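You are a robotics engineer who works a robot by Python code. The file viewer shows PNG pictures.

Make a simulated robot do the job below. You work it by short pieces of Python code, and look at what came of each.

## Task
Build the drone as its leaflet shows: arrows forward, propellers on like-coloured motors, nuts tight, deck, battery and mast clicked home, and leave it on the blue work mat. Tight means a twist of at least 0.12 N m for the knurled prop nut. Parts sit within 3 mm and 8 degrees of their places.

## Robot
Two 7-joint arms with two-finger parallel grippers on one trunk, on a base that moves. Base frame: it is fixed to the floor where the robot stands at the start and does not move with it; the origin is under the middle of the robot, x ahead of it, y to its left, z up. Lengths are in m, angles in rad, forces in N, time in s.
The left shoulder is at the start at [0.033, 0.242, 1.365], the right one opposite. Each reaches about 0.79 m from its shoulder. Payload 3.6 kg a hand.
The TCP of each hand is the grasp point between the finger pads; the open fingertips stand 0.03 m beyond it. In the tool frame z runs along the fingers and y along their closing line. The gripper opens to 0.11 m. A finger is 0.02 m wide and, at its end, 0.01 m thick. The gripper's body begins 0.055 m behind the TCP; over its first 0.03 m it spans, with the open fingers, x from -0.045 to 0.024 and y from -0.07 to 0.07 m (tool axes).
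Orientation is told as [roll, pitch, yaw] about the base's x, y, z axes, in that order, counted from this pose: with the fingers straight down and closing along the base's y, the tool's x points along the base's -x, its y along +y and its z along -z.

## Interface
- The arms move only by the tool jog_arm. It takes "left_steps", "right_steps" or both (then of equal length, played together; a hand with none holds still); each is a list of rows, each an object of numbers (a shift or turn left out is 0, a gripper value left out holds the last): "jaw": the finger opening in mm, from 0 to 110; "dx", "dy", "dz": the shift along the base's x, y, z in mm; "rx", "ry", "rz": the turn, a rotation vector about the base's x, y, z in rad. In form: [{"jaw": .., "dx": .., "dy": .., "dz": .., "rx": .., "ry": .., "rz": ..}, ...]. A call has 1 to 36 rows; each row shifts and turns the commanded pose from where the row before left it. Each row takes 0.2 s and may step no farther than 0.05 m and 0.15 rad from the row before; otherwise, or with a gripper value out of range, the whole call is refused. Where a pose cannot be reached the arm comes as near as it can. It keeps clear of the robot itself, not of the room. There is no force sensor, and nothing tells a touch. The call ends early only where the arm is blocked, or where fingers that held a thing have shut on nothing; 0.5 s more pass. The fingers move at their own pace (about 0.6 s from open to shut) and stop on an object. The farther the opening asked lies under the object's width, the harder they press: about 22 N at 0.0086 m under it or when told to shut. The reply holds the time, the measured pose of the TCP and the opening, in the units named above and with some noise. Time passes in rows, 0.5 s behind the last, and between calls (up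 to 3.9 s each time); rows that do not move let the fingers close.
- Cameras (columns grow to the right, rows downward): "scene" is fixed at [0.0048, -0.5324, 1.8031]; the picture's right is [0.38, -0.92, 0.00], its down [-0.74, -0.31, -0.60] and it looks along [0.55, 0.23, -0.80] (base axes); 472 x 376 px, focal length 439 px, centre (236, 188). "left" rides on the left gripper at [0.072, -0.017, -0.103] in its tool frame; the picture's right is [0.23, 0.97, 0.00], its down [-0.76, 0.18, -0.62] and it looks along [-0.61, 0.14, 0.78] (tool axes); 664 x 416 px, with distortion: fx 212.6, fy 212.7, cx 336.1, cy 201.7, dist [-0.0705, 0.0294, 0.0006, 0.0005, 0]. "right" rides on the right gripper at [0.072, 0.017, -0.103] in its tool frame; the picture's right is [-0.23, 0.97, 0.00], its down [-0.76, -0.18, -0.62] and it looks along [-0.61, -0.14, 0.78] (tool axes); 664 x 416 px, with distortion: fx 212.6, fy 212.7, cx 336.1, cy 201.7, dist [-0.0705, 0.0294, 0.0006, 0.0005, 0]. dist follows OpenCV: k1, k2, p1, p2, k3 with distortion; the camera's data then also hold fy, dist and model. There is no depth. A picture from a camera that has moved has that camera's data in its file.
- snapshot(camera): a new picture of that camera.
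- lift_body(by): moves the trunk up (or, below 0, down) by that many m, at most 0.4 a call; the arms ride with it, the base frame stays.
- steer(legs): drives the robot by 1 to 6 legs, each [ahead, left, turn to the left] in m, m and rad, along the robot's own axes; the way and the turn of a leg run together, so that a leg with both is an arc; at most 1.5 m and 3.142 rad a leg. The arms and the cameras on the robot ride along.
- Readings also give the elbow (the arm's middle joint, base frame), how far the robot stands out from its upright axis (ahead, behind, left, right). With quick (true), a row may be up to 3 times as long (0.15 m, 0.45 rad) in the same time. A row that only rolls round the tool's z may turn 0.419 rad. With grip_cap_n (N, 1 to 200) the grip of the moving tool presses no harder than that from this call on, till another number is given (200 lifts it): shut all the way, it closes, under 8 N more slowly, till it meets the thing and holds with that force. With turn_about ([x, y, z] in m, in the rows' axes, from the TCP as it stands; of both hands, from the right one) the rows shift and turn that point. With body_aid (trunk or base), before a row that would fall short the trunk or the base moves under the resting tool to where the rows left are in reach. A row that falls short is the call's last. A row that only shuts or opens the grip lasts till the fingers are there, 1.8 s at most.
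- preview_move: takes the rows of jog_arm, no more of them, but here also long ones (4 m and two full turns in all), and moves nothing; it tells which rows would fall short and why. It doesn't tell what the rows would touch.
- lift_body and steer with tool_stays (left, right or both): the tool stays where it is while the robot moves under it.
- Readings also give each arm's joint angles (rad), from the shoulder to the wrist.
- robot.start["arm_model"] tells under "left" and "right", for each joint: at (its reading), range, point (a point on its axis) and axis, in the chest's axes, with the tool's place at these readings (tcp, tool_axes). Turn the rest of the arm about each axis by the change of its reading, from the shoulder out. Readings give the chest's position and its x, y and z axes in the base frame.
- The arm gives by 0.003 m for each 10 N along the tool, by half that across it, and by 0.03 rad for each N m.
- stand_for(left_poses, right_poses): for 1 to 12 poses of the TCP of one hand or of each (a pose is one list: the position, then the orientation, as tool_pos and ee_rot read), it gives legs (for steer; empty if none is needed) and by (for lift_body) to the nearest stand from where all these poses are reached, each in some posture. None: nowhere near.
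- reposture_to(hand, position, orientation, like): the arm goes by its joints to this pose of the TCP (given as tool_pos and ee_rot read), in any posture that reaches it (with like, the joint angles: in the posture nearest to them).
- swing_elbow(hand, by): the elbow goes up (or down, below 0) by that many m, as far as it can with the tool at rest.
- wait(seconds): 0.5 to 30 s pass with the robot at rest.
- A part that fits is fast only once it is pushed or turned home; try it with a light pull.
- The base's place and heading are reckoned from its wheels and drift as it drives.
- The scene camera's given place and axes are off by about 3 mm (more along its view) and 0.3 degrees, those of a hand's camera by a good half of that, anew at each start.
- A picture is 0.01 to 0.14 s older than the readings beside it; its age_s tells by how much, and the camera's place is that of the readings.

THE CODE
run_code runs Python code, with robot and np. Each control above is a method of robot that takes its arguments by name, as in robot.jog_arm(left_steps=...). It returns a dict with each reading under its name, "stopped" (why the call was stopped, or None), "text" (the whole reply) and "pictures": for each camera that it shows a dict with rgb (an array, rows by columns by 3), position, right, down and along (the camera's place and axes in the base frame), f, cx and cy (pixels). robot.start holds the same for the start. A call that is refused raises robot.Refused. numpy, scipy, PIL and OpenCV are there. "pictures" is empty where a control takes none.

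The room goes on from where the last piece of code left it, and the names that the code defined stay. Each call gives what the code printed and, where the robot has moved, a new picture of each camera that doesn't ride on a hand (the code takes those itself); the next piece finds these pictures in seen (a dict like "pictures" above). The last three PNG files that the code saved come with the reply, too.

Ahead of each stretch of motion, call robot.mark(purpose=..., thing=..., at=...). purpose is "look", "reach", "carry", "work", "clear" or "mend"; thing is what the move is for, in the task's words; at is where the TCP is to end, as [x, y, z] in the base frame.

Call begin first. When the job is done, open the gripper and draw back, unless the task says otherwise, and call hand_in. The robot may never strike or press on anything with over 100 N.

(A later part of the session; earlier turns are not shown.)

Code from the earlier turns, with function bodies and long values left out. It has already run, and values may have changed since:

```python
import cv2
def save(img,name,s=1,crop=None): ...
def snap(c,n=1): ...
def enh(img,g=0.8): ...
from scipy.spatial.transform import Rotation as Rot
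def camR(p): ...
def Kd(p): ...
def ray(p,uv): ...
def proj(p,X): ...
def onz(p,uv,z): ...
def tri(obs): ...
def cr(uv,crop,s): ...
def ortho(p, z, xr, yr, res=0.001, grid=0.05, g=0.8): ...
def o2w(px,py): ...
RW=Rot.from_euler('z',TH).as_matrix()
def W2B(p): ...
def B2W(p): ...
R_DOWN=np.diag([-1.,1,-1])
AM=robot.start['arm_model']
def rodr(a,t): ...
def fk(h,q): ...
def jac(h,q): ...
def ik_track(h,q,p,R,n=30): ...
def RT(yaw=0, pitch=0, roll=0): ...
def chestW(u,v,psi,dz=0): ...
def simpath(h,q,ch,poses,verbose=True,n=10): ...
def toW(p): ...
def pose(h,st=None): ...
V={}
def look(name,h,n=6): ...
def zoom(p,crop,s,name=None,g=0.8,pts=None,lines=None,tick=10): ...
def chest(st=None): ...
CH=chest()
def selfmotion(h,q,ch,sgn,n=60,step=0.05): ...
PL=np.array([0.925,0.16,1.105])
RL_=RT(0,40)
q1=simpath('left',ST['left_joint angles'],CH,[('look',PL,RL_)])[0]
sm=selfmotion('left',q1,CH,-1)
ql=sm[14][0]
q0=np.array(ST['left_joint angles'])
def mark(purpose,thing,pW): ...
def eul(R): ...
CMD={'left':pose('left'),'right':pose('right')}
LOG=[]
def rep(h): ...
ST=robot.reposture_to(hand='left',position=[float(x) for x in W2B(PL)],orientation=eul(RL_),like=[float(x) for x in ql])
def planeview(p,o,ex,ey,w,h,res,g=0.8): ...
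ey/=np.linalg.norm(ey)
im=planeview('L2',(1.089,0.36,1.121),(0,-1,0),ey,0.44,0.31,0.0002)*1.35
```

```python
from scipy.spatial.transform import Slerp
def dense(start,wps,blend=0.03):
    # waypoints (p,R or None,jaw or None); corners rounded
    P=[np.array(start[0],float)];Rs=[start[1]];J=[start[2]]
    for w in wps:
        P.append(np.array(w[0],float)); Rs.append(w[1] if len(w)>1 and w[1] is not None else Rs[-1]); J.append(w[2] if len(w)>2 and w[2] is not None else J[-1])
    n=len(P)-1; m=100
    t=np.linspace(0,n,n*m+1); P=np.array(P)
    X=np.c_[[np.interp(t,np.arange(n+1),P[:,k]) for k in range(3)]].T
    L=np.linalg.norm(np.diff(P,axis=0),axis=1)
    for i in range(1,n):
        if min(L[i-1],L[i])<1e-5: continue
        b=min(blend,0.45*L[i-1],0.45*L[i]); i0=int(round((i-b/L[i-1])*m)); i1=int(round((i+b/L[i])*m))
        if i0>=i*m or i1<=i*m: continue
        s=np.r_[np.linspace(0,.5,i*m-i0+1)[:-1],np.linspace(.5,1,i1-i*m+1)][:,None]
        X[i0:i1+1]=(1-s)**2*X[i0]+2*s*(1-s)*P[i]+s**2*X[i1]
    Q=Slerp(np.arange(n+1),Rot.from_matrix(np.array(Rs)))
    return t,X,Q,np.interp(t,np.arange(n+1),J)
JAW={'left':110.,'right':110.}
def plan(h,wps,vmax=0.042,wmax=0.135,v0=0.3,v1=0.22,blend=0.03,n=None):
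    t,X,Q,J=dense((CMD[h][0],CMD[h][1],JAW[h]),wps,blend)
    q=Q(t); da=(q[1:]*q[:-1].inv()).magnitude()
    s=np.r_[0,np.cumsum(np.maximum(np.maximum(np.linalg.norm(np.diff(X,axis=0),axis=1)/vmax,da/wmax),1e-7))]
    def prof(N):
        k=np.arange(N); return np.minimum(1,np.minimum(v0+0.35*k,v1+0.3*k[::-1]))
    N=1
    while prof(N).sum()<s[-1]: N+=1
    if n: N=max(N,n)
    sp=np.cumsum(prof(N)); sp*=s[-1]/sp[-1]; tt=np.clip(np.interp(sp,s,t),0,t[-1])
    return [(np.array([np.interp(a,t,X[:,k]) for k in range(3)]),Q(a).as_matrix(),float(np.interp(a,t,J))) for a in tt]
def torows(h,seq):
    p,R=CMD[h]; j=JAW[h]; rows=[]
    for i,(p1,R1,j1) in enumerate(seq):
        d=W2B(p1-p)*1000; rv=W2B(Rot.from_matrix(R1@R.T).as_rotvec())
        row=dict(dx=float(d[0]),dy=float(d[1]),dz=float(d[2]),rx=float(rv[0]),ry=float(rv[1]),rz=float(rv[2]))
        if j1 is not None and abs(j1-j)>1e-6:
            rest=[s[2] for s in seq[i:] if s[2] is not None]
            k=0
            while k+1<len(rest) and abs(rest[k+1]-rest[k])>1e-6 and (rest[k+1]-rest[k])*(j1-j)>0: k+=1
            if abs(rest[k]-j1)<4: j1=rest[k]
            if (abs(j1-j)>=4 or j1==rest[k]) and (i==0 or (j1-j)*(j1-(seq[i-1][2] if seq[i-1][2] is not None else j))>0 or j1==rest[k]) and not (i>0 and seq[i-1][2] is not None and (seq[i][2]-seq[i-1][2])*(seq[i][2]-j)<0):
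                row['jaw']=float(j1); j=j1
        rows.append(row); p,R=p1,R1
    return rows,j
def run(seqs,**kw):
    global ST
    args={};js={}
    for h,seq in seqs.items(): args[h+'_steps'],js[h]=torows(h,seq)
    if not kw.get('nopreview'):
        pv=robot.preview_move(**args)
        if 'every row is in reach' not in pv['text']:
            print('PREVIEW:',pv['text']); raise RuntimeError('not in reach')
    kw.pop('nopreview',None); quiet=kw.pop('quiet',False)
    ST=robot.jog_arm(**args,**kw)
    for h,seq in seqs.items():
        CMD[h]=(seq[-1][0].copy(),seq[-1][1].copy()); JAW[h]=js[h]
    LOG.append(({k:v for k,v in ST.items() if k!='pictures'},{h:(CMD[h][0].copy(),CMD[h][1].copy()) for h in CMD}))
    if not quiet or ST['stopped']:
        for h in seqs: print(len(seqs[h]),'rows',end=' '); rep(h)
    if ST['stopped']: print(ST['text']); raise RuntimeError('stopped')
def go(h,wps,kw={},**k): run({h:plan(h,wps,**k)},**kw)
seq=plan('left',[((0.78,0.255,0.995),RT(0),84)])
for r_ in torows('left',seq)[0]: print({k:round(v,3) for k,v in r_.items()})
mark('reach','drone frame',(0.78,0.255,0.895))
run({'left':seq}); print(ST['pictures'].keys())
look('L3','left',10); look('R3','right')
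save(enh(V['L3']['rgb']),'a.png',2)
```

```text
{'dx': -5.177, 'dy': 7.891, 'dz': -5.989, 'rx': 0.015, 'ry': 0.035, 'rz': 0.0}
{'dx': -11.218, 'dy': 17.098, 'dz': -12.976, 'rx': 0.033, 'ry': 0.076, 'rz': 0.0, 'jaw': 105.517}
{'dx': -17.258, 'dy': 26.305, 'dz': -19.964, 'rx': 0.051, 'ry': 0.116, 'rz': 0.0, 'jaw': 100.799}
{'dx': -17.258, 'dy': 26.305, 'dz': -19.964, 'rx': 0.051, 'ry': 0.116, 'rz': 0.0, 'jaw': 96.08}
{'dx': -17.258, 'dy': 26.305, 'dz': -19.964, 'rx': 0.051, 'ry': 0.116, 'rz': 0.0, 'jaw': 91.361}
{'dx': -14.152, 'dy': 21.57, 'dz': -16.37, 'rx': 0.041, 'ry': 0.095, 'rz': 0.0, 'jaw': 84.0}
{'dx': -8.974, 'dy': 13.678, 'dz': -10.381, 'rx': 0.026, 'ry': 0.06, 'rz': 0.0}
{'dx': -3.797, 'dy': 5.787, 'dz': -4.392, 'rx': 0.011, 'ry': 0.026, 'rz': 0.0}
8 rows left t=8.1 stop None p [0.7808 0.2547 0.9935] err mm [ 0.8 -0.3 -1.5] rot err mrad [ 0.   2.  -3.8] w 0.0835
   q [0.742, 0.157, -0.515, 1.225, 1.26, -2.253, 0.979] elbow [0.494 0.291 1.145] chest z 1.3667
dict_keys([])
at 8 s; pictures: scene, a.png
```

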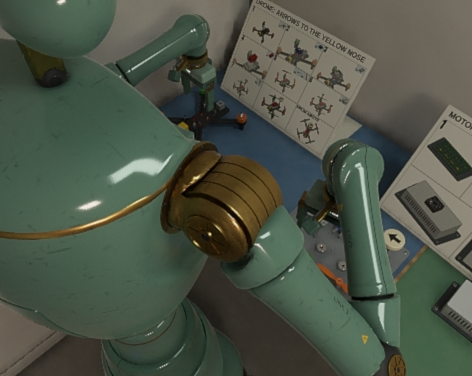

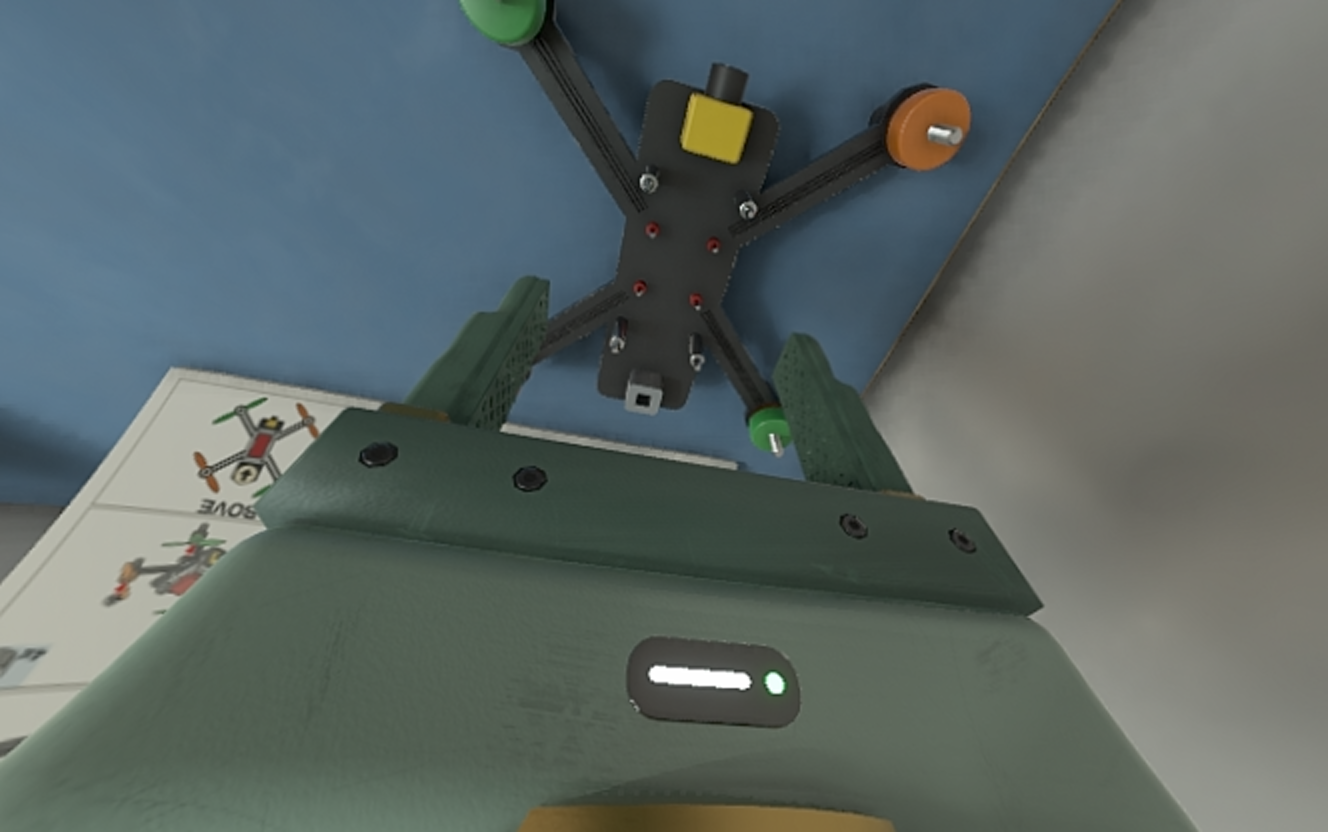

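```python
zoom('L3',(285,70,410,235),7,'a.png',0.6); zoom('R3',(530,130,664,260),8,'b.png',0.6); zoom('L1',(340,135,490,255),8,'c.png',0.6)
for n in V:
    p=V[n]
    if 'Rt' in p: print(n,p['position'],p['Rt'].T@(p['position']-p['tcp']),Rot.from_matrix(p['Rt'].T@camR(p)).as_rotvec())
for n,a,b in [('grom FR',(653,230),(639.3,190.7)),('grom FL',(714,244),(660,191.5)),('grom RR',(640,288),(621,204.3)),('grom RL',(697,300),(639.5,205)),('sock',(643,400),(605.5,232.3)),('tipRL',(779,451),(663,243.8))]:
    print(n,tri([(V['L3'],cr(a,(0,0),2)),(V['R3'],b)]))
```

```text
L1 [ 0.5978 -0.0309  1.2478] [ 0.0727 -0.0179 -0.1035] [-0.5692 -0.4509  1.2885]
R1 [ 0.5657 -0.2992  1.1881] [ 0.0714  0.0185 -0.1016] [-0.4794 -0.6017  1.7248]
L0 [0.2747 0.0522 1.2477] [ 0.0731 -0.0179 -0.1027] [-0.57   -0.4504  1.2872]
R0 [ 0.284  -0.2191  1.1894] [ 0.0731  0.0153 -0.1045] [-0.4808 -0.6025  1.7248]
L2 [0.8034 0.1427 1.1377] [ 0.0723 -0.0178 -0.1025] [-0.5657 -0.4521  1.2896]
R2 [ 0.5661 -0.2994  1.1879] [ 0.0714  0.0186 -0.1017] [-0.4791 -0.6013  1.7248]
L3 [0.7047 0.2372 1.0972] [ 0.0763 -0.0178 -0.1035] [-0.5697 -0.4535  1.2866]
R3 [ 0.566  -0.2985  1.1885] [ 0.0715  0.0197 -0.1023] [-0.4781 -0.6035  1.7243]
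grom FR (array([0.7655, 0.2414, 0.8891]), array([ 0.026 , -0.0564, -0.0211,  0.108 ]))
grom FL (array([0.7658, 0.2715, 0.8888]), array([-0.112 ,  0.2314,  0.0813, -0.4291]))
grom RR (array([0.7958, 0.2406, 0.8895]), array([-0.0193,  0.0487,  0.0161, -0.0917]))
grom RL (array([0.7961, 0.271 , 0.8891]), array([-0.0957,  0.2316,  0.0733, -0.4248]))
sock (array([0.8579, 0.2543, 0.9021]), array([-0.0321,  0.1129,  0.0245, -0.2019]))
tipRL (array([0.8656, 0.3386, 0.9184]), array([-0.1295,  0.4863,  0.0929, -0.8086]))
at 8 s; pictures: a.png, b.png, c.png
```

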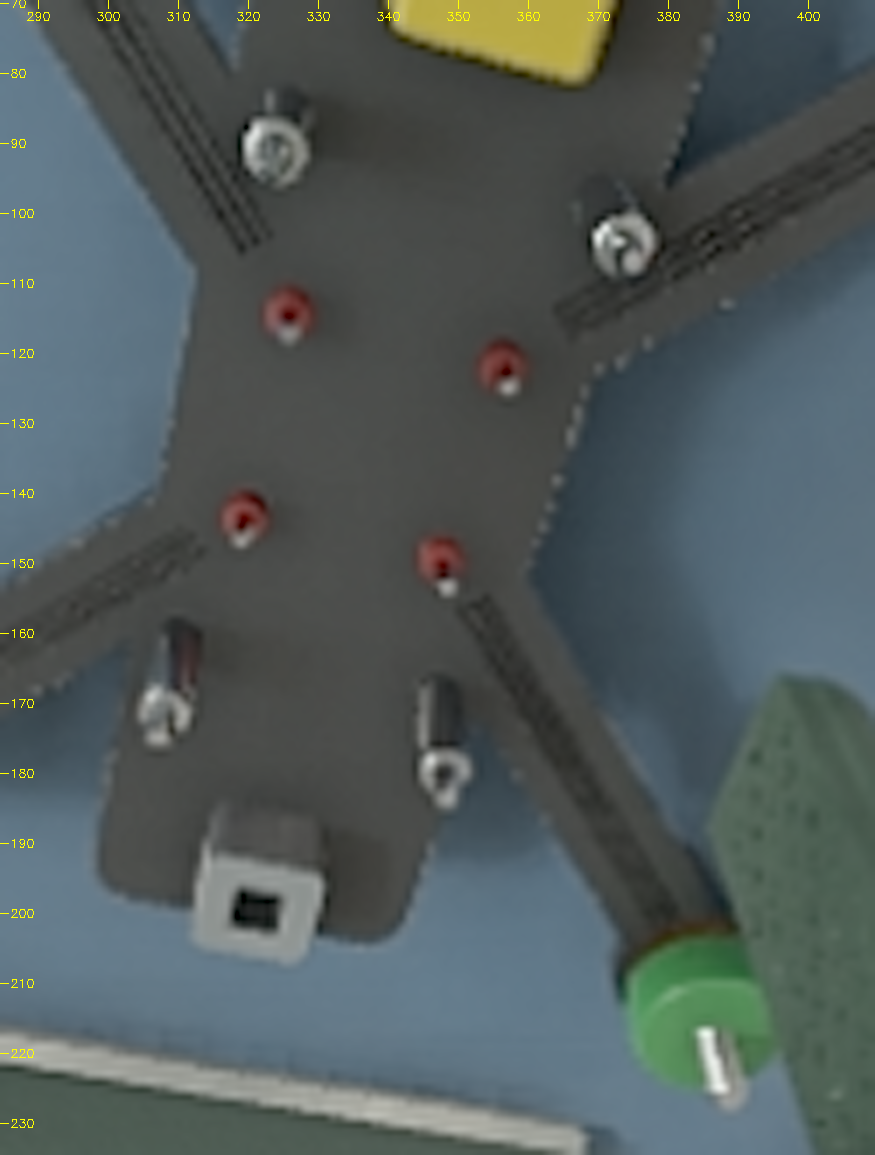

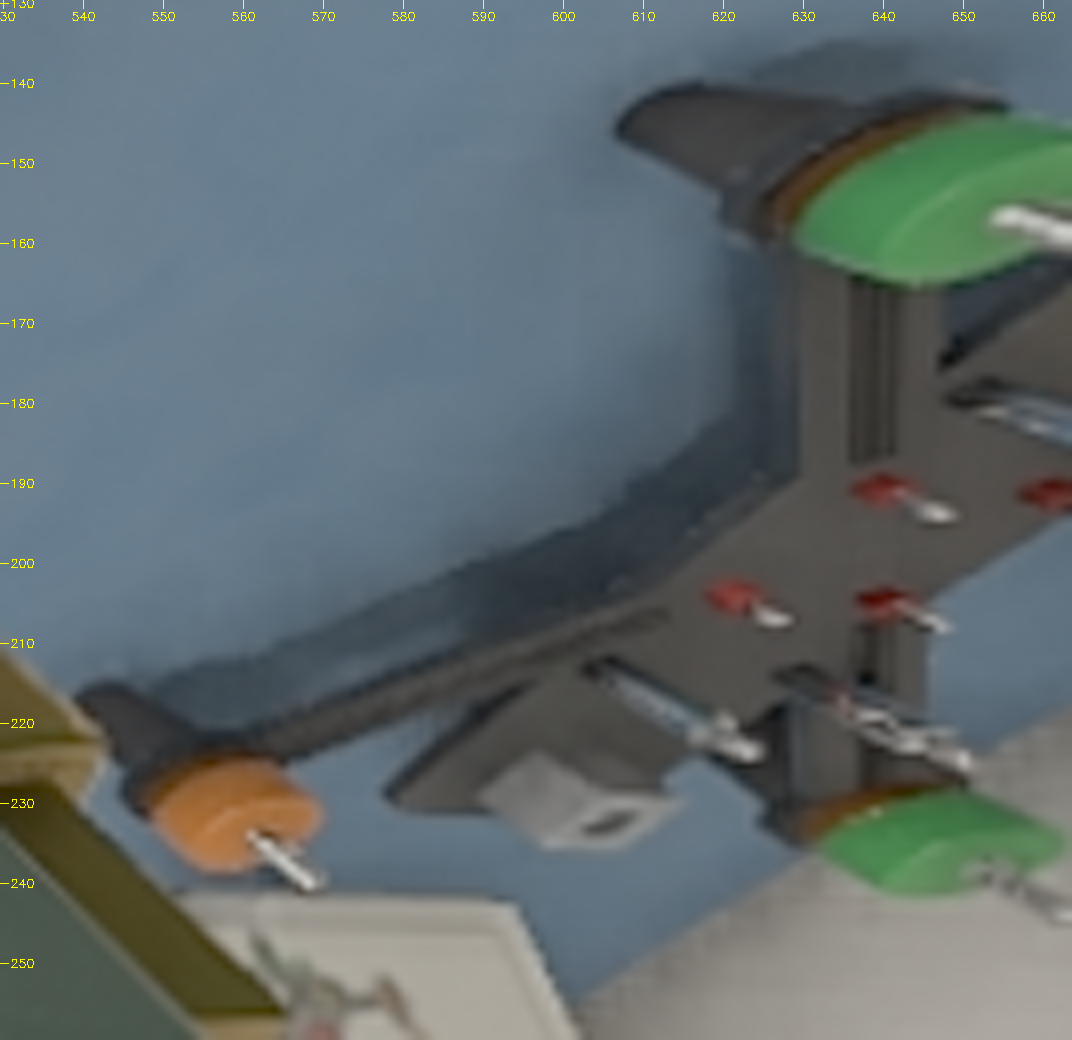

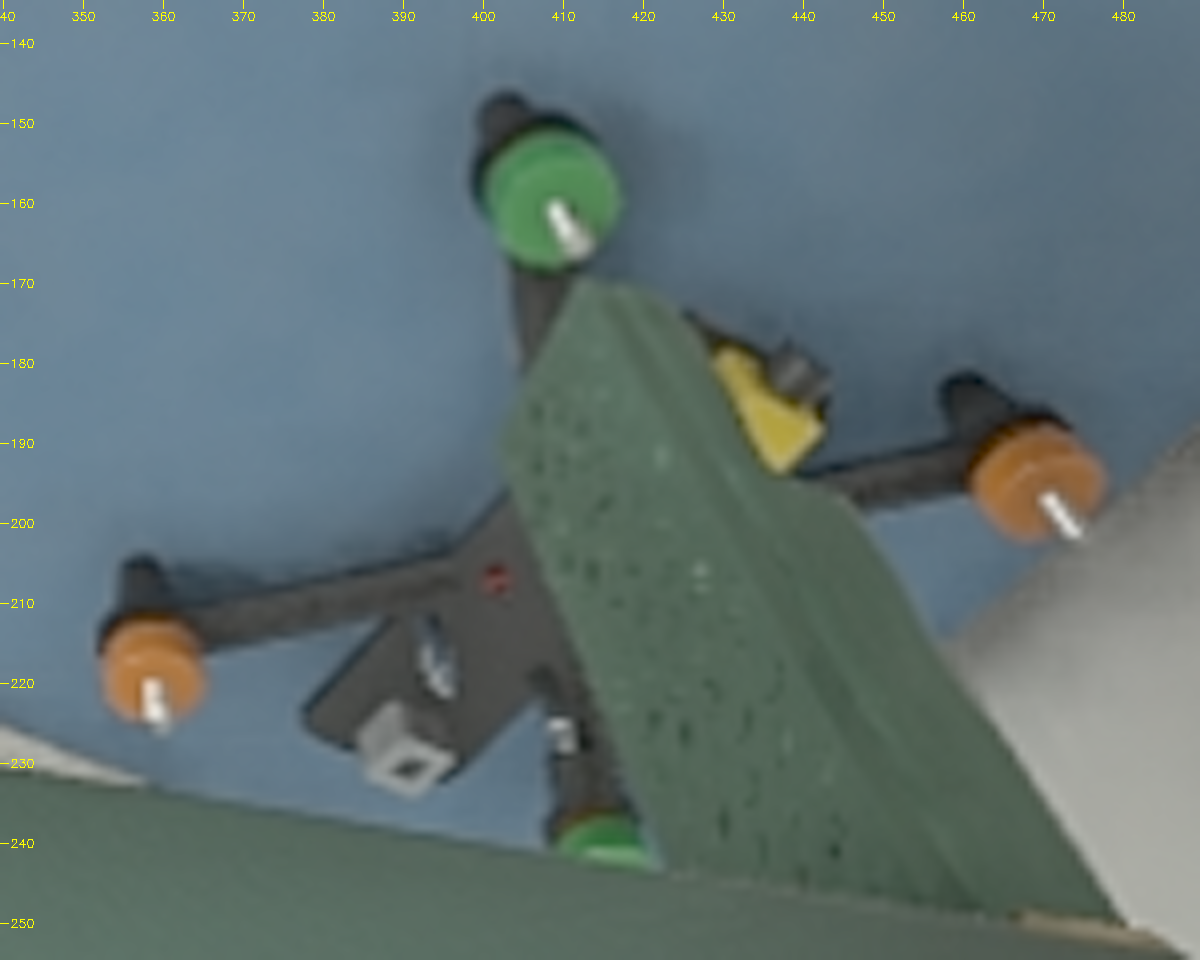

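```python
print(onz(V['L3'],[(312.6,108),(307.5,140),(369,122.5),(360,152)],0.885))
CH=chest()
out=np.array([-1,1,0])/np.sqrt(2); FLm=np.array([0.615,0.075,0])
simpath('left',ST['left_joint angles'],CH,[('grab',(0.782,0.256,0.899),RT(-1)),('put',(.70,-.01,0.899),RT(0)),('up',(.69,.0,0.98),RT(0)),('side',(.62,.16,0.99),RT(-20,25)),('park',FLm+0.09*out+[0,0,0.955],RT(-45,62)),('hold',FLm+0.018*out+[0,0,0.89],RT(-45,62))])
mark('reach','drone frame',(0.782,0.256,0.899))
go('left',[((0.782,0.256,0.95),RT(-1),76),((0.782,0.256,0.899),)],vmax=0.03)
look('L4','left',10); look('R4','right')
save(enh(V['L4']['rgb']),'a.png',2); zoom('R4',(530,130,664,260),6,'b.png',0.6)
```

```text
[[0.7634 0.2274 0.885 ]
 [0.7964 0.2274 0.885 ]
 [0.7646 0.2843 0.885 ]
 [0.7973 0.2847 0.885 ]]
grab     err 0.0000 [ 0.75  0.12 -0.62  0.87  1.02 -1.76  0.65] elbow [0.499 0.277 1.147] max v 0.291
put      err 0.0000 [ 0.5  -0.24 -0.84  1.12  0.83 -1.96  1.24] elbow [0.458 0.148 1.108] max v 0.269
up       err 0.0000 [ 0.41 -0.29 -0.68  1.44  0.98 -2.46  1.44] elbow [0.441 0.131 1.102] max v 0.149
side     err 0.0000 [ 0.13  0.46 -0.66  2.19  0.93 -1.84  0.81] elbow [0.307 0.333 1.082] max v 0.333
park     err 0.0000 [-0.08  0.91 -0.88  2.07  0.78 -0.22 -0.24] elbow [0.225 0.425 1.156] max v 0.425
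hold     err 0.0000 [ 0.12  0.64 -1.05  1.73  0.79 -0.17 -0.32] elbow [0.281 0.372 1.103] max v 0.420
6 rows left t=9.6 stop None p [0.7824 0.2569 0.8976] err mm [ 0.4  0.9 -1.4] rot err mrad [1.  3.  3.6] w 0.076
   q [0.749, 0.119, -0.613, 0.88, 1.018, -1.768, 0.654] elbow [0.5   0.277 1.146] chest z 1.3667
at 10 s; pictures: scene, a.png, b.png
```

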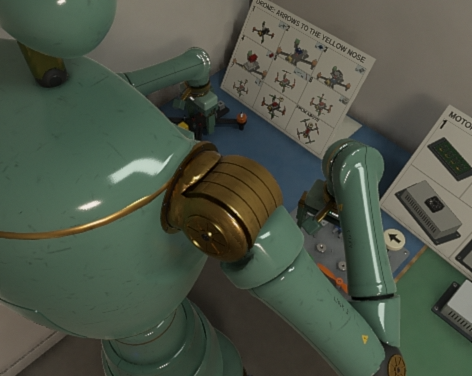

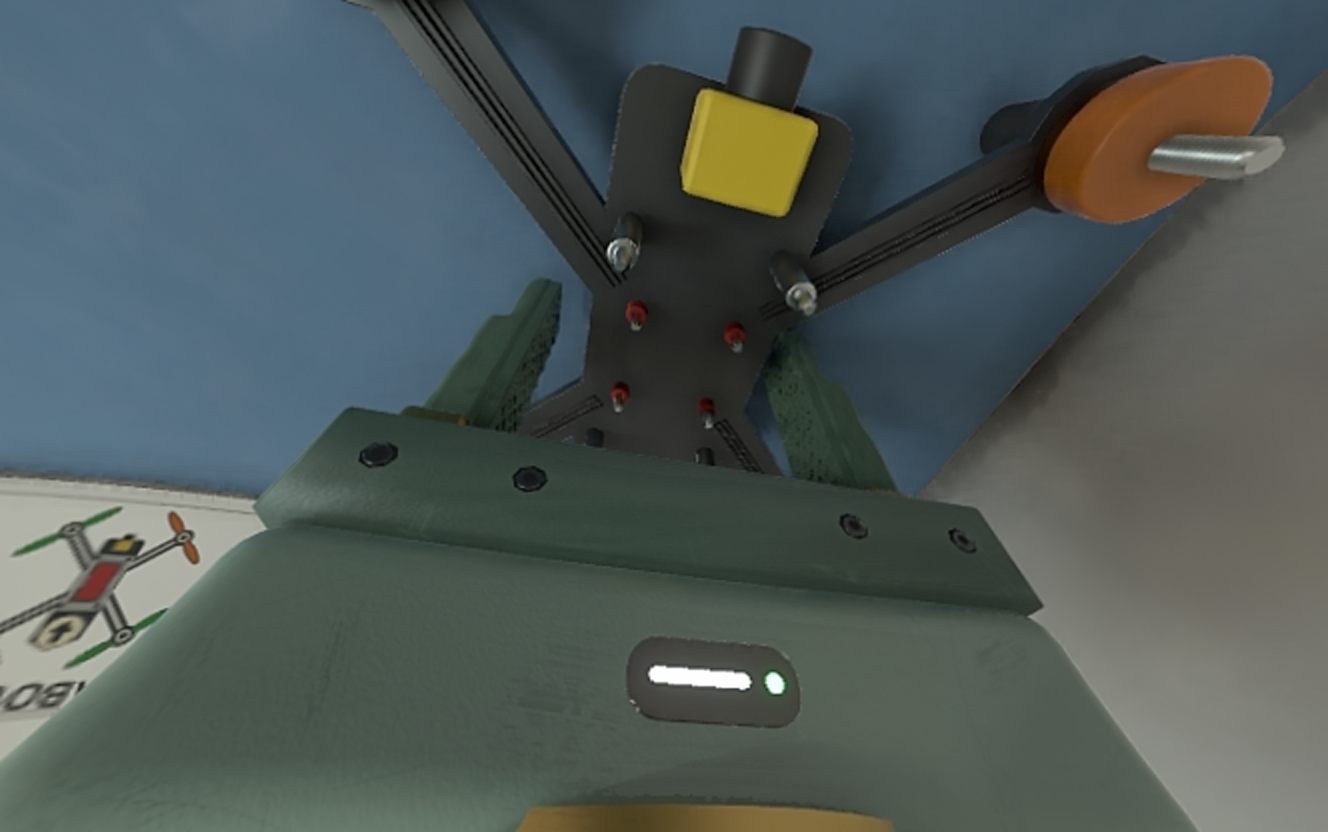

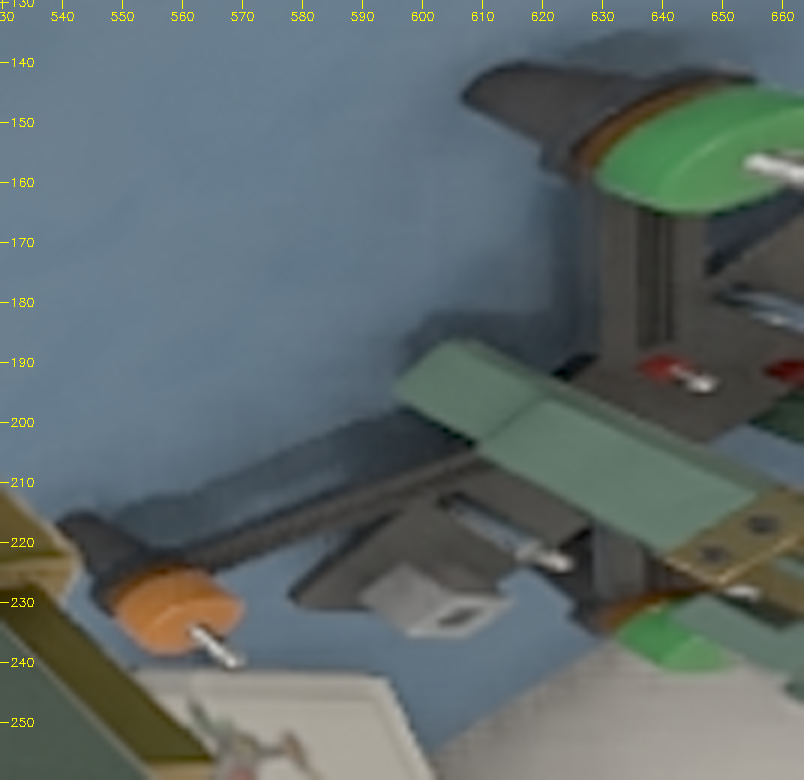

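```python
def grip(h,j,**kw):
    run({h:[(CMD[h][0],CMD[h][1],j)]},nopreview=True,**kw)
grip('left',45)
look('L5','left',10)
assert 0.05<ST['left_width']<0.06
mark('carry','drone frame',(0.70,-0.01,0.899))
go('left',[((0.782,0.256,0.93),),((0.70,-0.01,0.93),RT(0)),((0.70,-0.01,0.905),)],blend=0.02,v0=0.2)
look('L6','left',10); look('R6','right')
save(enh(V['L5']['rgb']),'a.png',1.5); save(enh(V['L6']['rgb']),'b.png',1.5); save(enh(V['R6']['rgb']),'c.png',2)
```

```text
1 rows left t=10.1 stop None p [0.7809 0.2574 0.8977] err mm [-1.1  1.4 -1.3] rot err mrad [3.  3.  3.6] w 0.0575
   q [0.747, 0.12, -0.614, 0.88, 1.018, -1.768, 0.653] elbow [0.5   0.277 1.146] chest z 1.3667
11 rows left t=12.7 stop None p [ 0.7003 -0.0112  0.9029] err mm [ 0.3 -1.2 -2.1] rot err mrad [-2.  -2.  -0.8] w 0.0575
   q [0.543, -0.199, -0.925, 1.154, 0.937, -1.974, 1.311] elbow [0.466 0.162 1.114] chest z 1.3654
at 13 s; pictures: scene, a.png, b.png, c.png
```

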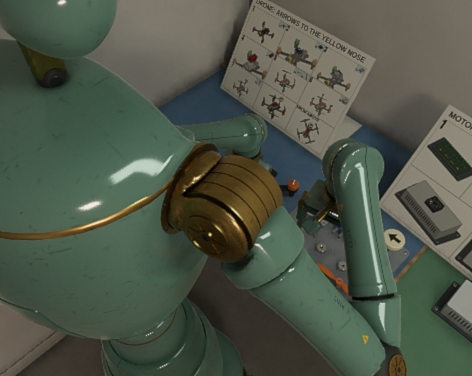

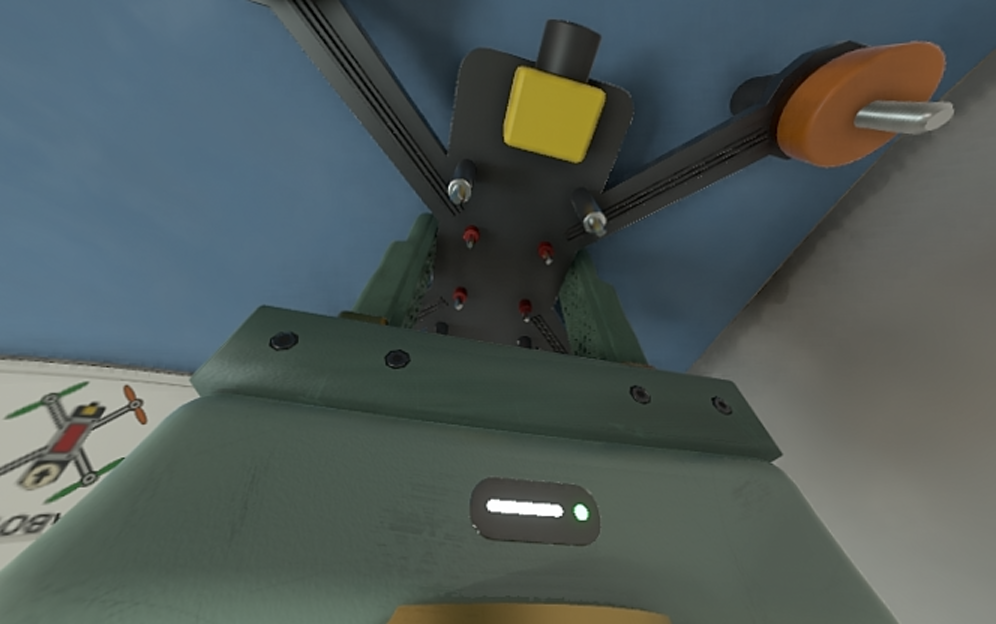

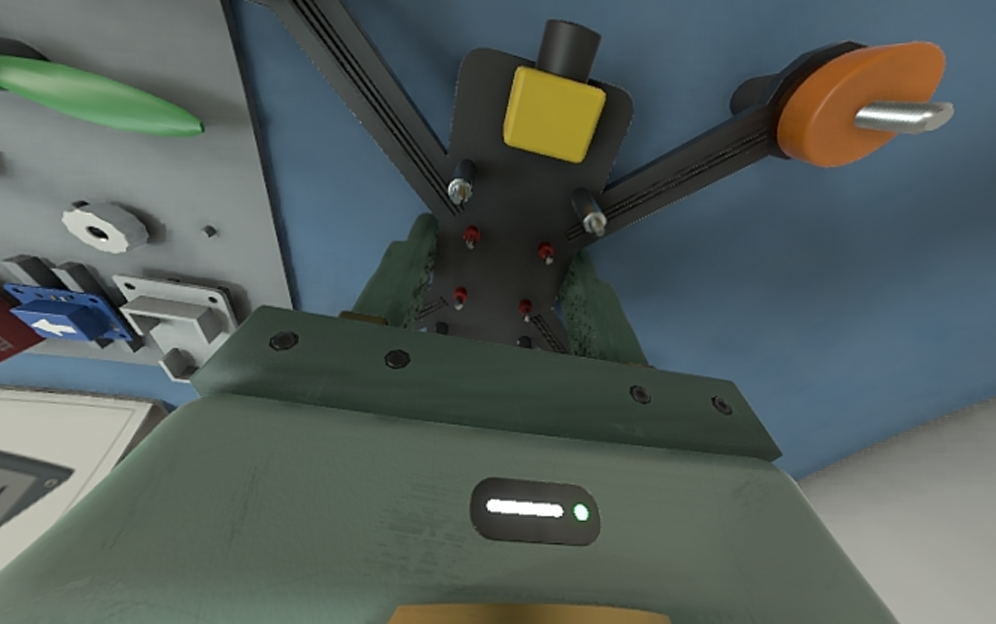

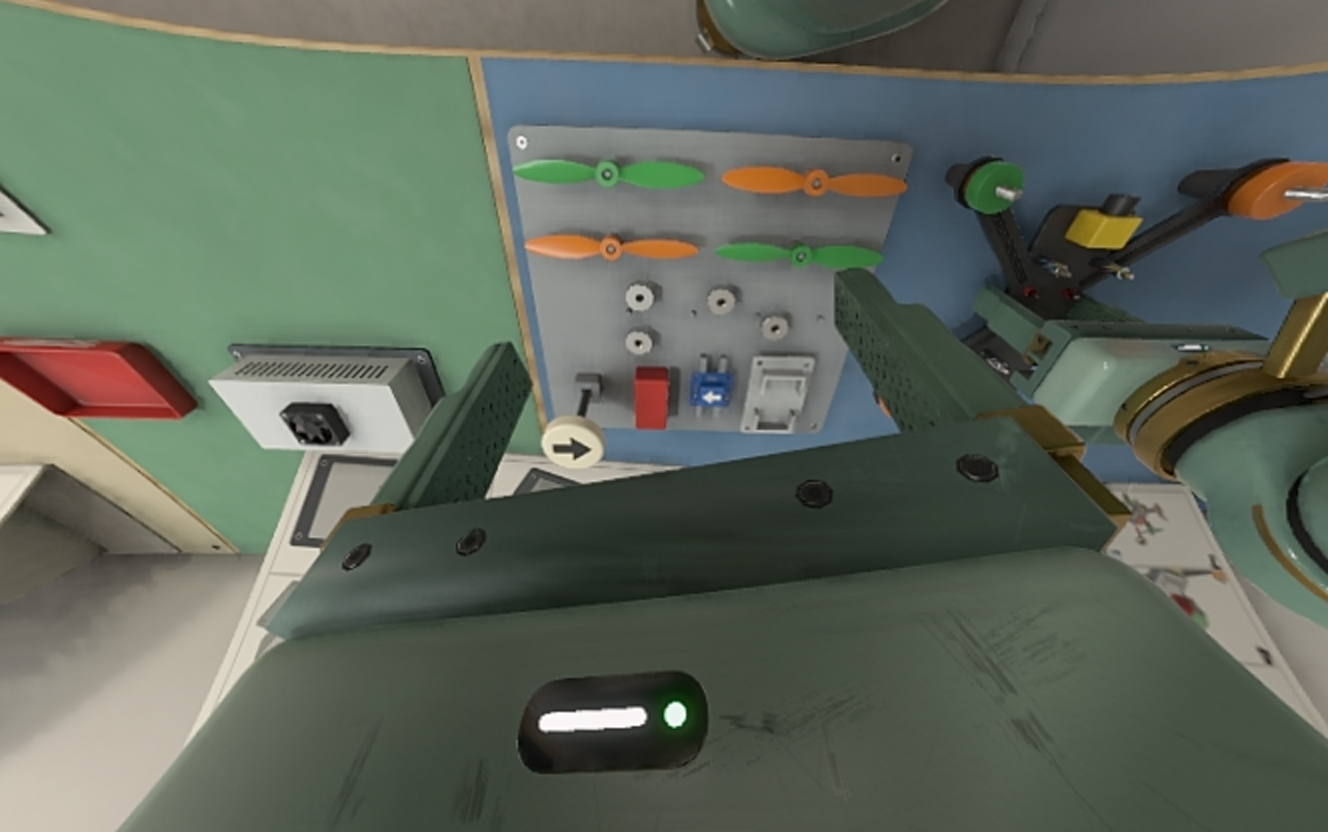

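```python
go('left',[((0.70,-0.01,0.899),)],vmax=0.01)
mark('clear','drone frame',(0.70,-0.01,1.0))
grip('left',74)
look('L7','left',10); look('R7','right')
go('left',[((0.70,-0.01,0.96),),((0.70,0.01,1.0),)],v1=0.4)
look('L8','left',10); look('R8','right')
save(enh(V['L8']['rgb']),'a.png',2); save(enh(V['R8']['rgb']),'b.png',2)
CH=chest()
for nm,pp in [('park',FLm+0.09*out+[0,0,0.955]),('hold',FLm+0.018*out+[0,0,0.89])]:
    qq=simpath('left',ST['left_joint angles'],CH,[(nm,pp,RT(-45,62))])[0]
    sm=selfmotion('left',qq,CH,-1)
    for i,(q,el) in enumerate(sm):
        if i%5==0: print(i,q.round(2),el.round(3))
```

```text
3 rows left t=13.6 stop None p [ 0.6996 -0.0099  0.8989] err mm [-0.4  0.1 -0.1] rot err mrad [-2.  -2.  -0.8] w 0.0575
   q [0.543, -0.194, -0.93, 1.14, 0.927, -1.948, 1.295] elbow [0.467 0.164 1.108] chest z 1.3654
1 rows left t=14.1 stop None p [ 0.6994 -0.0096  0.8988] err mm [-0.6  0.4 -0.2] rot err mrad [-2.   0.  -0.8] w 0.0737
   q [0.543, -0.197, -0.93, 1.136, 0.925, -1.946, 1.297] elbow [0.467 0.161 1.109] chest z 1.3654
5 rows left t=15.6 stop None p [0.6987 0.0106 0.998 ] err mm [-1.3  0.6 -2. ] rot err mrad [-2.  -2.  -0.8] w 0.0737
   q [0.574, -0.154, -0.843, 1.47, 1.302, -2.494, 1.651] elbow [0.477 0.179 1.112] chest z 1.3662
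park     err 0.0000 [ 0.05  0.96 -1.04  2.07  0.29 -0.17  0.27] elbow [0.245 0.44  1.167] max v 0.440
0 [ 0.04  0.96 -1.03  2.07  0.33 -0.17  0.24] [0.243 0.439 1.166]
5 [ 0.    0.94 -0.98  2.07  0.49 -0.18  0.06] [0.238 0.435 1.163]
10 [-0.04  0.93 -0.93  2.07  0.65 -0.2  -0.11] [0.231 0.43  1.159]
15 [-0.09  0.9  -0.86  2.07  0.81 -0.23 -0.28] [0.223 0.424 1.154]
20 [-0.15  0.87 -0.78  2.07  0.96 -0.28 -0.44] [0.213 0.414 1.148]
25 [-0.22  0.81 -0.68  2.07  1.1  -0.35 -0.59] [0.2  0.4  1.14]
30 [-0.3   0.74 -0.56  2.07  1.21 -0.45 -0.7 ] [0.185 0.38  1.13 ]
35 [-0.37  0.64 -0.44  2.07  1.29 -0.58 -0.79] [0.169 0.352 1.118]
40 [-0.43  0.52 -0.32  2.07  1.35 -0.73 -0.86] [0.157 0.318 1.106]
45 [-0.47  0.38 -0.21  2.07  1.39 -0.89 -0.91] [0.149 0.279 1.096]
50 [-0.49  0.24 -0.1   2.07  1.42 -1.06 -0.94] [0.147 0.238 1.088]
55 [-0.5   0.09 -0.    2.07  1.44 -1.23 -0.97] [0.153 0.196 1.084]
hold     err 0.0000 [ 0.21  0.68 -1.19  1.73  0.18 -0.12  0.33] elbow [0.299 0.386 1.112] max v 0.386
0 [ 0.21  0.68 -1.18  1.73  0.22 -0.12  0.29] [0.298 0.385 1.112]
5 [ 0.18  0.67 -1.15  1.73  0.39 -0.13  0.11] [0.294 0.382 1.109]
10 [ 0.16  0.66 -1.12  1.73  0.55 -0.14 -0.07] [0.289 0.379 1.107]
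15 [ 0.13  0.65 -1.07  1.73  0.72 -0.16 -0.25] [0.284 0.374 1.104]
20 [ 0.09  0.63 -1.02  1.74  0.88 -0.19 -0.42] [0.277 0.368 1.1  ]
25 [ 0.04  0.6  -0.94  1.74  1.02 -0.24 -0.59] [0.267 0.359 1.095]
30 [-0.03  0.56 -0.84  1.74  1.15 -0.32 -0.74] [0.254 0.344 1.089]
35 [-0.11  0.49 -0.71  1.74  1.24 -0.43 -0.87] [0.239 0.322 1.081]
40 [-0.18  0.39 -0.57  1.74  1.29 -0.56 -0.96] [0.224 0.294 1.073]
45 [-0.25  0.28 -0.43  1.74  1.32 -0.7  -1.03] [0.213 0.26  1.067]
50 [-0.29  0.16 -0.29  1.74  1.33 -0.86 -1.09] [0.207 0.223 1.064]
55 [-0.33  0.02 -0.16  1.74  1.33 -1.01 -1.14] [0.208 0.184 1.064]
at 16 s; pictures: scene, a.png, b.png
```

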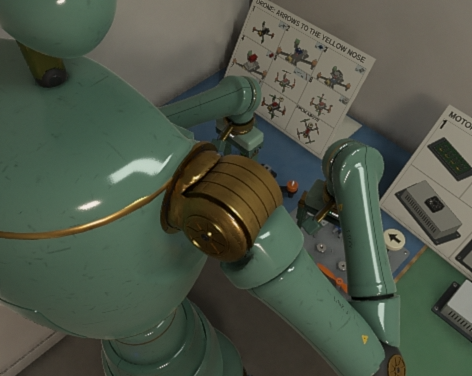

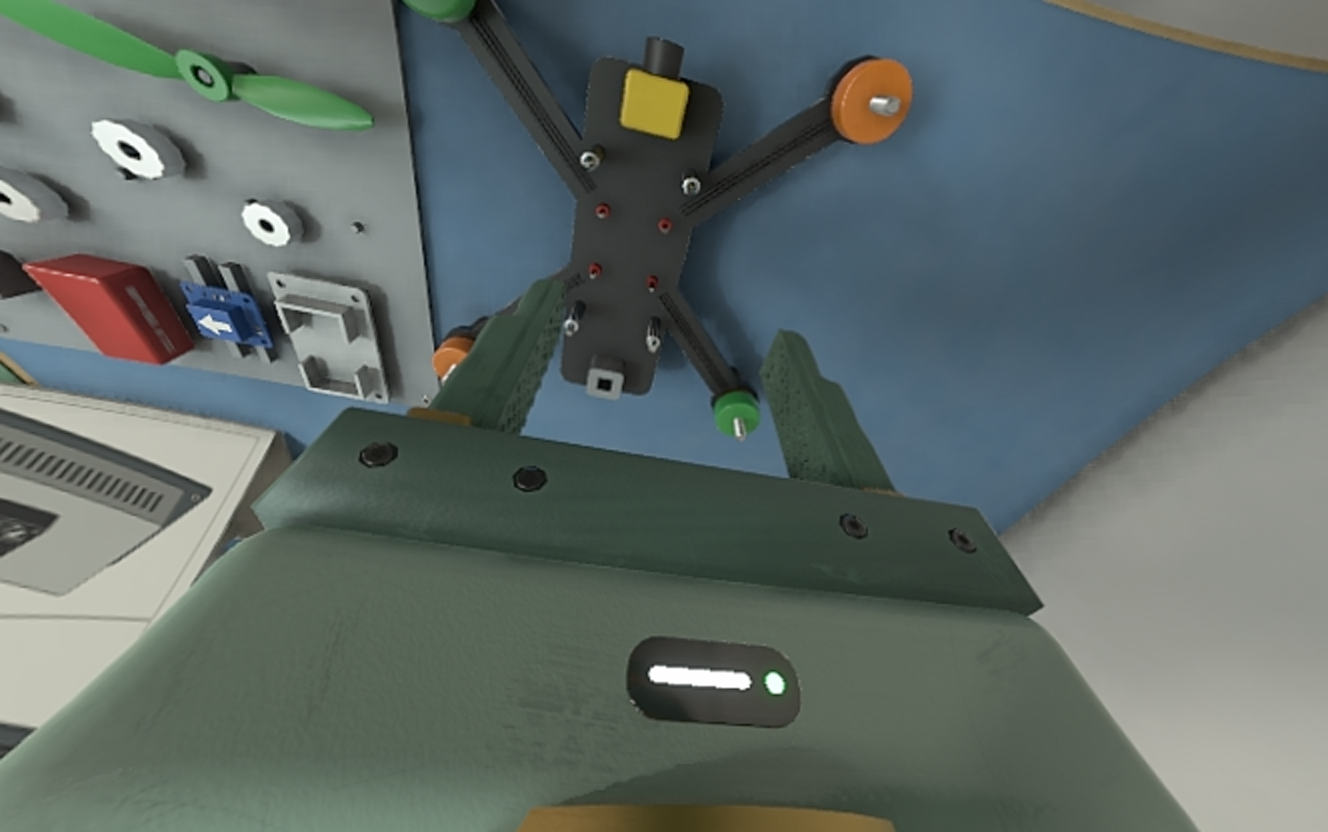

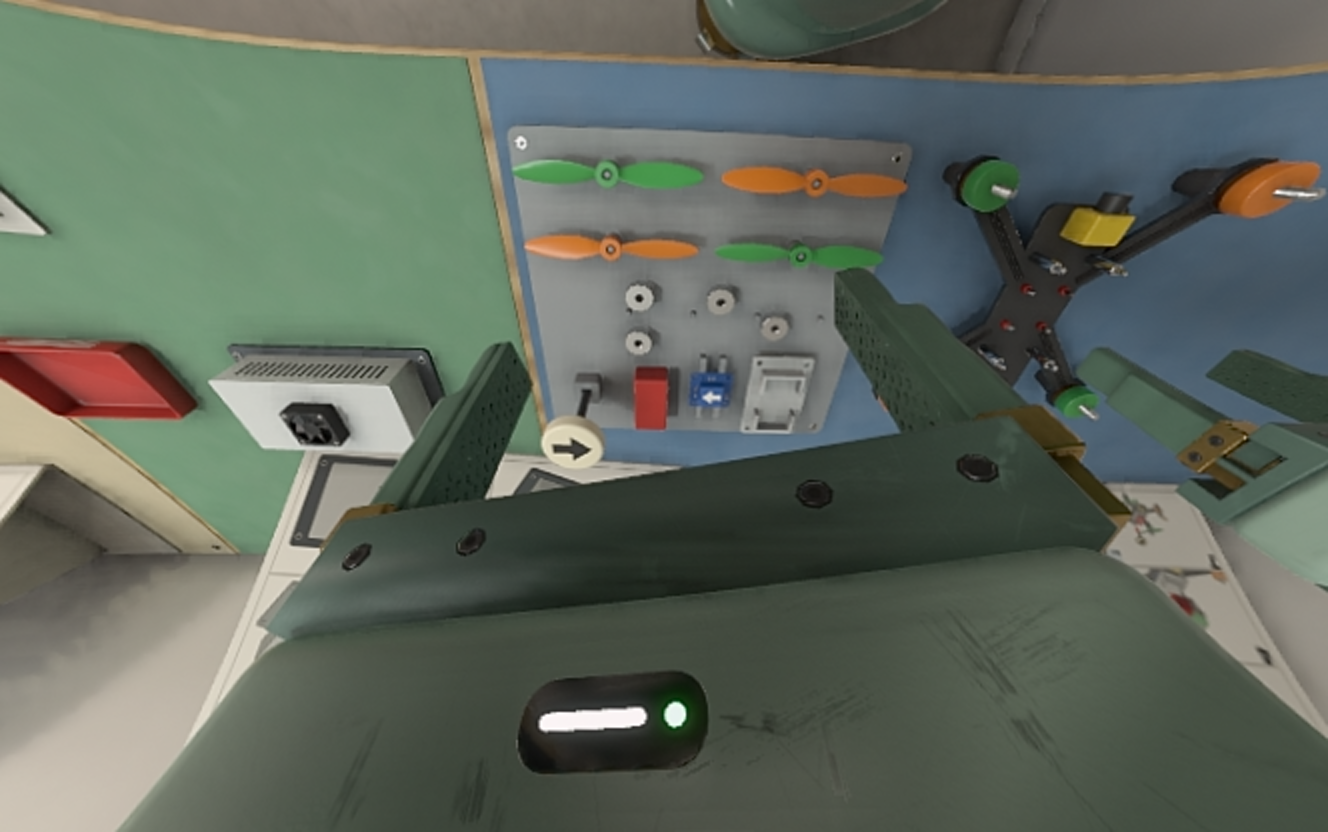

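```python
PP=FLm+0.09*out+[0,0,0.96]; RP=RT(-45,62)
qp,e=ik_track('left',[-0.47,0.38,-0.21,2.07,1.39,-0.89,-0.91],CH[1].T@(PP-CH[0]),CH[1].T@RP); print(qp,e)
q0=np.array(ST['left_joint angles'])
for t in np.linspace(0,1,11):
    p,R,pts,_=fk('left',q0+(qp-q0)*t); pw=CH[0]+CH[1]@p; Rw=CH[1]@R
    print('tip',(pw+Rw@[0,0,0.03]).round(3),'cam',(pw+Rw@[.072,-.017,-.103]).round(3),'elb',(CH[0]+CH[1]@pts[3]).round(3),'y',Rw[:,1].round(2))
```

```text
[-0.4714  0.3849 -0.2072  2.0907  1.3826 -0.9001 -0.883 ] 1.1578101102681226e-07
tip [0.699 0.011 0.97 ] cam [ 0.627 -0.005  1.102] elb [0.474 0.179 1.114] y [ 0.  1. -0.]
tip [ 0.672 -0.001  0.947] cam [0.607 0.016 1.083] elb [0.446 0.19  1.095] y [ 0.1   0.98 -0.19]
tip [ 0.65  -0.009  0.932] cam [0.586 0.038 1.062] elb [0.415 0.201 1.079] y [ 0.19  0.91 -0.37]
tip [ 0.632 -0.013  0.923] cam [0.566 0.059 1.04 ] elb [0.382 0.211 1.067] y [ 0.27  0.82 -0.5 ]
tip [ 0.619 -0.011  0.919] cam [0.546 0.079 1.017] elb [0.348 0.221 1.059] y [ 0.35  0.73 -0.58]
tip [ 0.608 -0.003  0.917] cam [0.526 0.098 0.996] elb [0.313 0.231 1.055] y [ 0.44  0.66 -0.61]
tip [0.6   0.012 0.918] cam [0.507 0.118 0.977] elb [0.278 0.24  1.055] y [ 0.53  0.62 -0.57]
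tip [0.593 0.033 0.921] cam [0.491 0.139 0.961] elb [0.243 0.25  1.059] y [ 0.61  0.62 -0.49]
tip [0.586 0.059 0.927] cam [0.476 0.161 0.95 ] elb [0.209 0.26  1.068] y [ 0.68  0.64 -0.36]
tip [0.579 0.089 0.935] cam [0.463 0.187 0.944] elb [0.178 0.27  1.081] y [ 0.71  0.68 -0.19]
tip [0.57  0.12  0.946] cam [0.451 0.215 0.945] elb [0.148 0.281 1.097] y [ 0.71  0.71 -0.  ]
at 16 s; pictures: none, as the robot has not moved
```

```python
for mid in [((.62,.08,0.99),RT(0,40)),((.60,.06,0.99),RT(10,50)),((.58,.12,0.99),RT(0,30)),((.60,.13,0.985),RT(-25,20))]:
    print(mid[0]); qs=simpath('left',q0,CH,[('mid',)+mid,('park',PP,RP)])
    for t in np.linspace(0,1,5):
        p,R,pts,_=fk('left',qs[0]+(qp-qs[0])*t); pw=CH[0]+CH[1]@p; Rw=CH[1]@R
        print('    tips',(pw+Rw@[0,0.035,0.03]).round(3),(pw+Rw@[0,-0.035,0.03]).round(3),'cam',(pw+Rw@[.072,-.017,-.103]).round(3))
```

```text
(0.62, 0.08, 0.99)
mid      err 0.0000 [ 0.34  0.43 -1.23  2.16  0.39 -1.79  1.6 ] elbow [0.356 0.328 1.087] max v 0.328
park     err 0.0000 [ 0.35  1.03 -1.41  2.09 -0.63 -0.23  1.35] elbow [0.285 0.462 1.191] max v 0.462
    tips [0.639 0.115 0.967] [0.639 0.045 0.967] cam [0.499 0.063 1.023]
    tips [0.614 0.084 0.93 ] [0.591 0.019 0.938] cam [0.478 0.088 1.014]
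    tips [0.599 0.065 0.921] [0.558 0.011 0.938] cam [0.469 0.12  0.995]
    tips [0.597 0.081 0.931] [0.547 0.034 0.946] cam [0.463 0.159 0.969]
    tips [0.595 0.145 0.946] [0.545 0.095 0.946] cam [0.451 0.215 0.945]
(0.6, 0.06, 0.99)
mid      err 0.0000 [ 0.33  0.36 -1.43  2.11  0.13 -1.95  1.95] elbow [0.357 0.304 1.077] max v 0.304
park     err 0.0000 [ 0.78  1.01 -1.93  2.09 -0.96 -0.46  1.93] elbow [0.343 0.474 1.219] max v 0.474
    tips [0.617 0.098 0.971] [0.629 0.03  0.971] cam [0.48  0.022 1.001]
    tips [0.592 0.075 0.915] [0.577 0.006 0.917] cam [0.456 0.053 0.997]
    tips [0.576 0.052 0.897] [ 0.54  -0.005  0.914] cam [0.45  0.094 0.986]
    tips [0.583 0.067 0.914] [0.534 0.02  0.932] cam [0.451 0.144 0.963]
    tips [0.595 0.145 0.946] [0.545 0.095 0.946] cam [0.451 0.215 0.945]
(0.58, 0.12, 0.99)
mid      err 0.0000 [ 0.23  0.53 -1.08  2.3   0.63 -1.92  1.54] elbow [0.32  0.349 1.091] max v 0.349
park     err 0.0000 [ 0.22  1.01 -1.25  2.09 -0.35 -0.19  1.  ] elbow [0.268 0.455 1.182] max v 0.455
    tips [0.595 0.155 0.964] [0.595 0.085 0.964] cam [0.466 0.103 1.043]
    tips [0.581 0.112 0.933] [0.556 0.047 0.945] cam [0.454 0.121 1.03 ]
    tips [0.578 0.083 0.927] [0.537 0.03  0.947] cam [0.452 0.142 1.006]
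    tips [0.588 0.089 0.937] [0.537 0.043 0.953] cam [0.455 0.17  0.975]
    tips [0.595 0.145 0.946] [0.545 0.095 0.946] cam [0.451 0.215 0.945]
(0.6, 0.13, 0.985)
mid      err 0.0000 [ 0.26  0.5  -0.86  2.19  1.02 -1.92  0.96] elbow [0.335 0.348 1.092] max v 0.348
park     err 0.0001 [-0.02  0.95 -0.96  2.09  0.55 -0.2   0.01] elbow [0.234 0.435 1.163] max v 0.435
    tips [0.624 0.157 0.957] [0.595 0.094 0.957] cam [0.5   0.158 1.057]
    tips [0.606 0.112 0.939] [0.563 0.058 0.952] cam [0.487 0.163 1.032]
    tips [0.599 0.088 0.939] [0.548 0.043 0.957] cam [0.477 0.17  1.003]
    tips [0.599 0.098 0.945] [0.546 0.055 0.957] cam [0.467 0.184 0.972]
    tips [0.595 0.145 0.946] [0.545 0.095 0.946] cam [0.451 0.215 0.945]
at 16 s; pictures: none, as the robot has not moved
```

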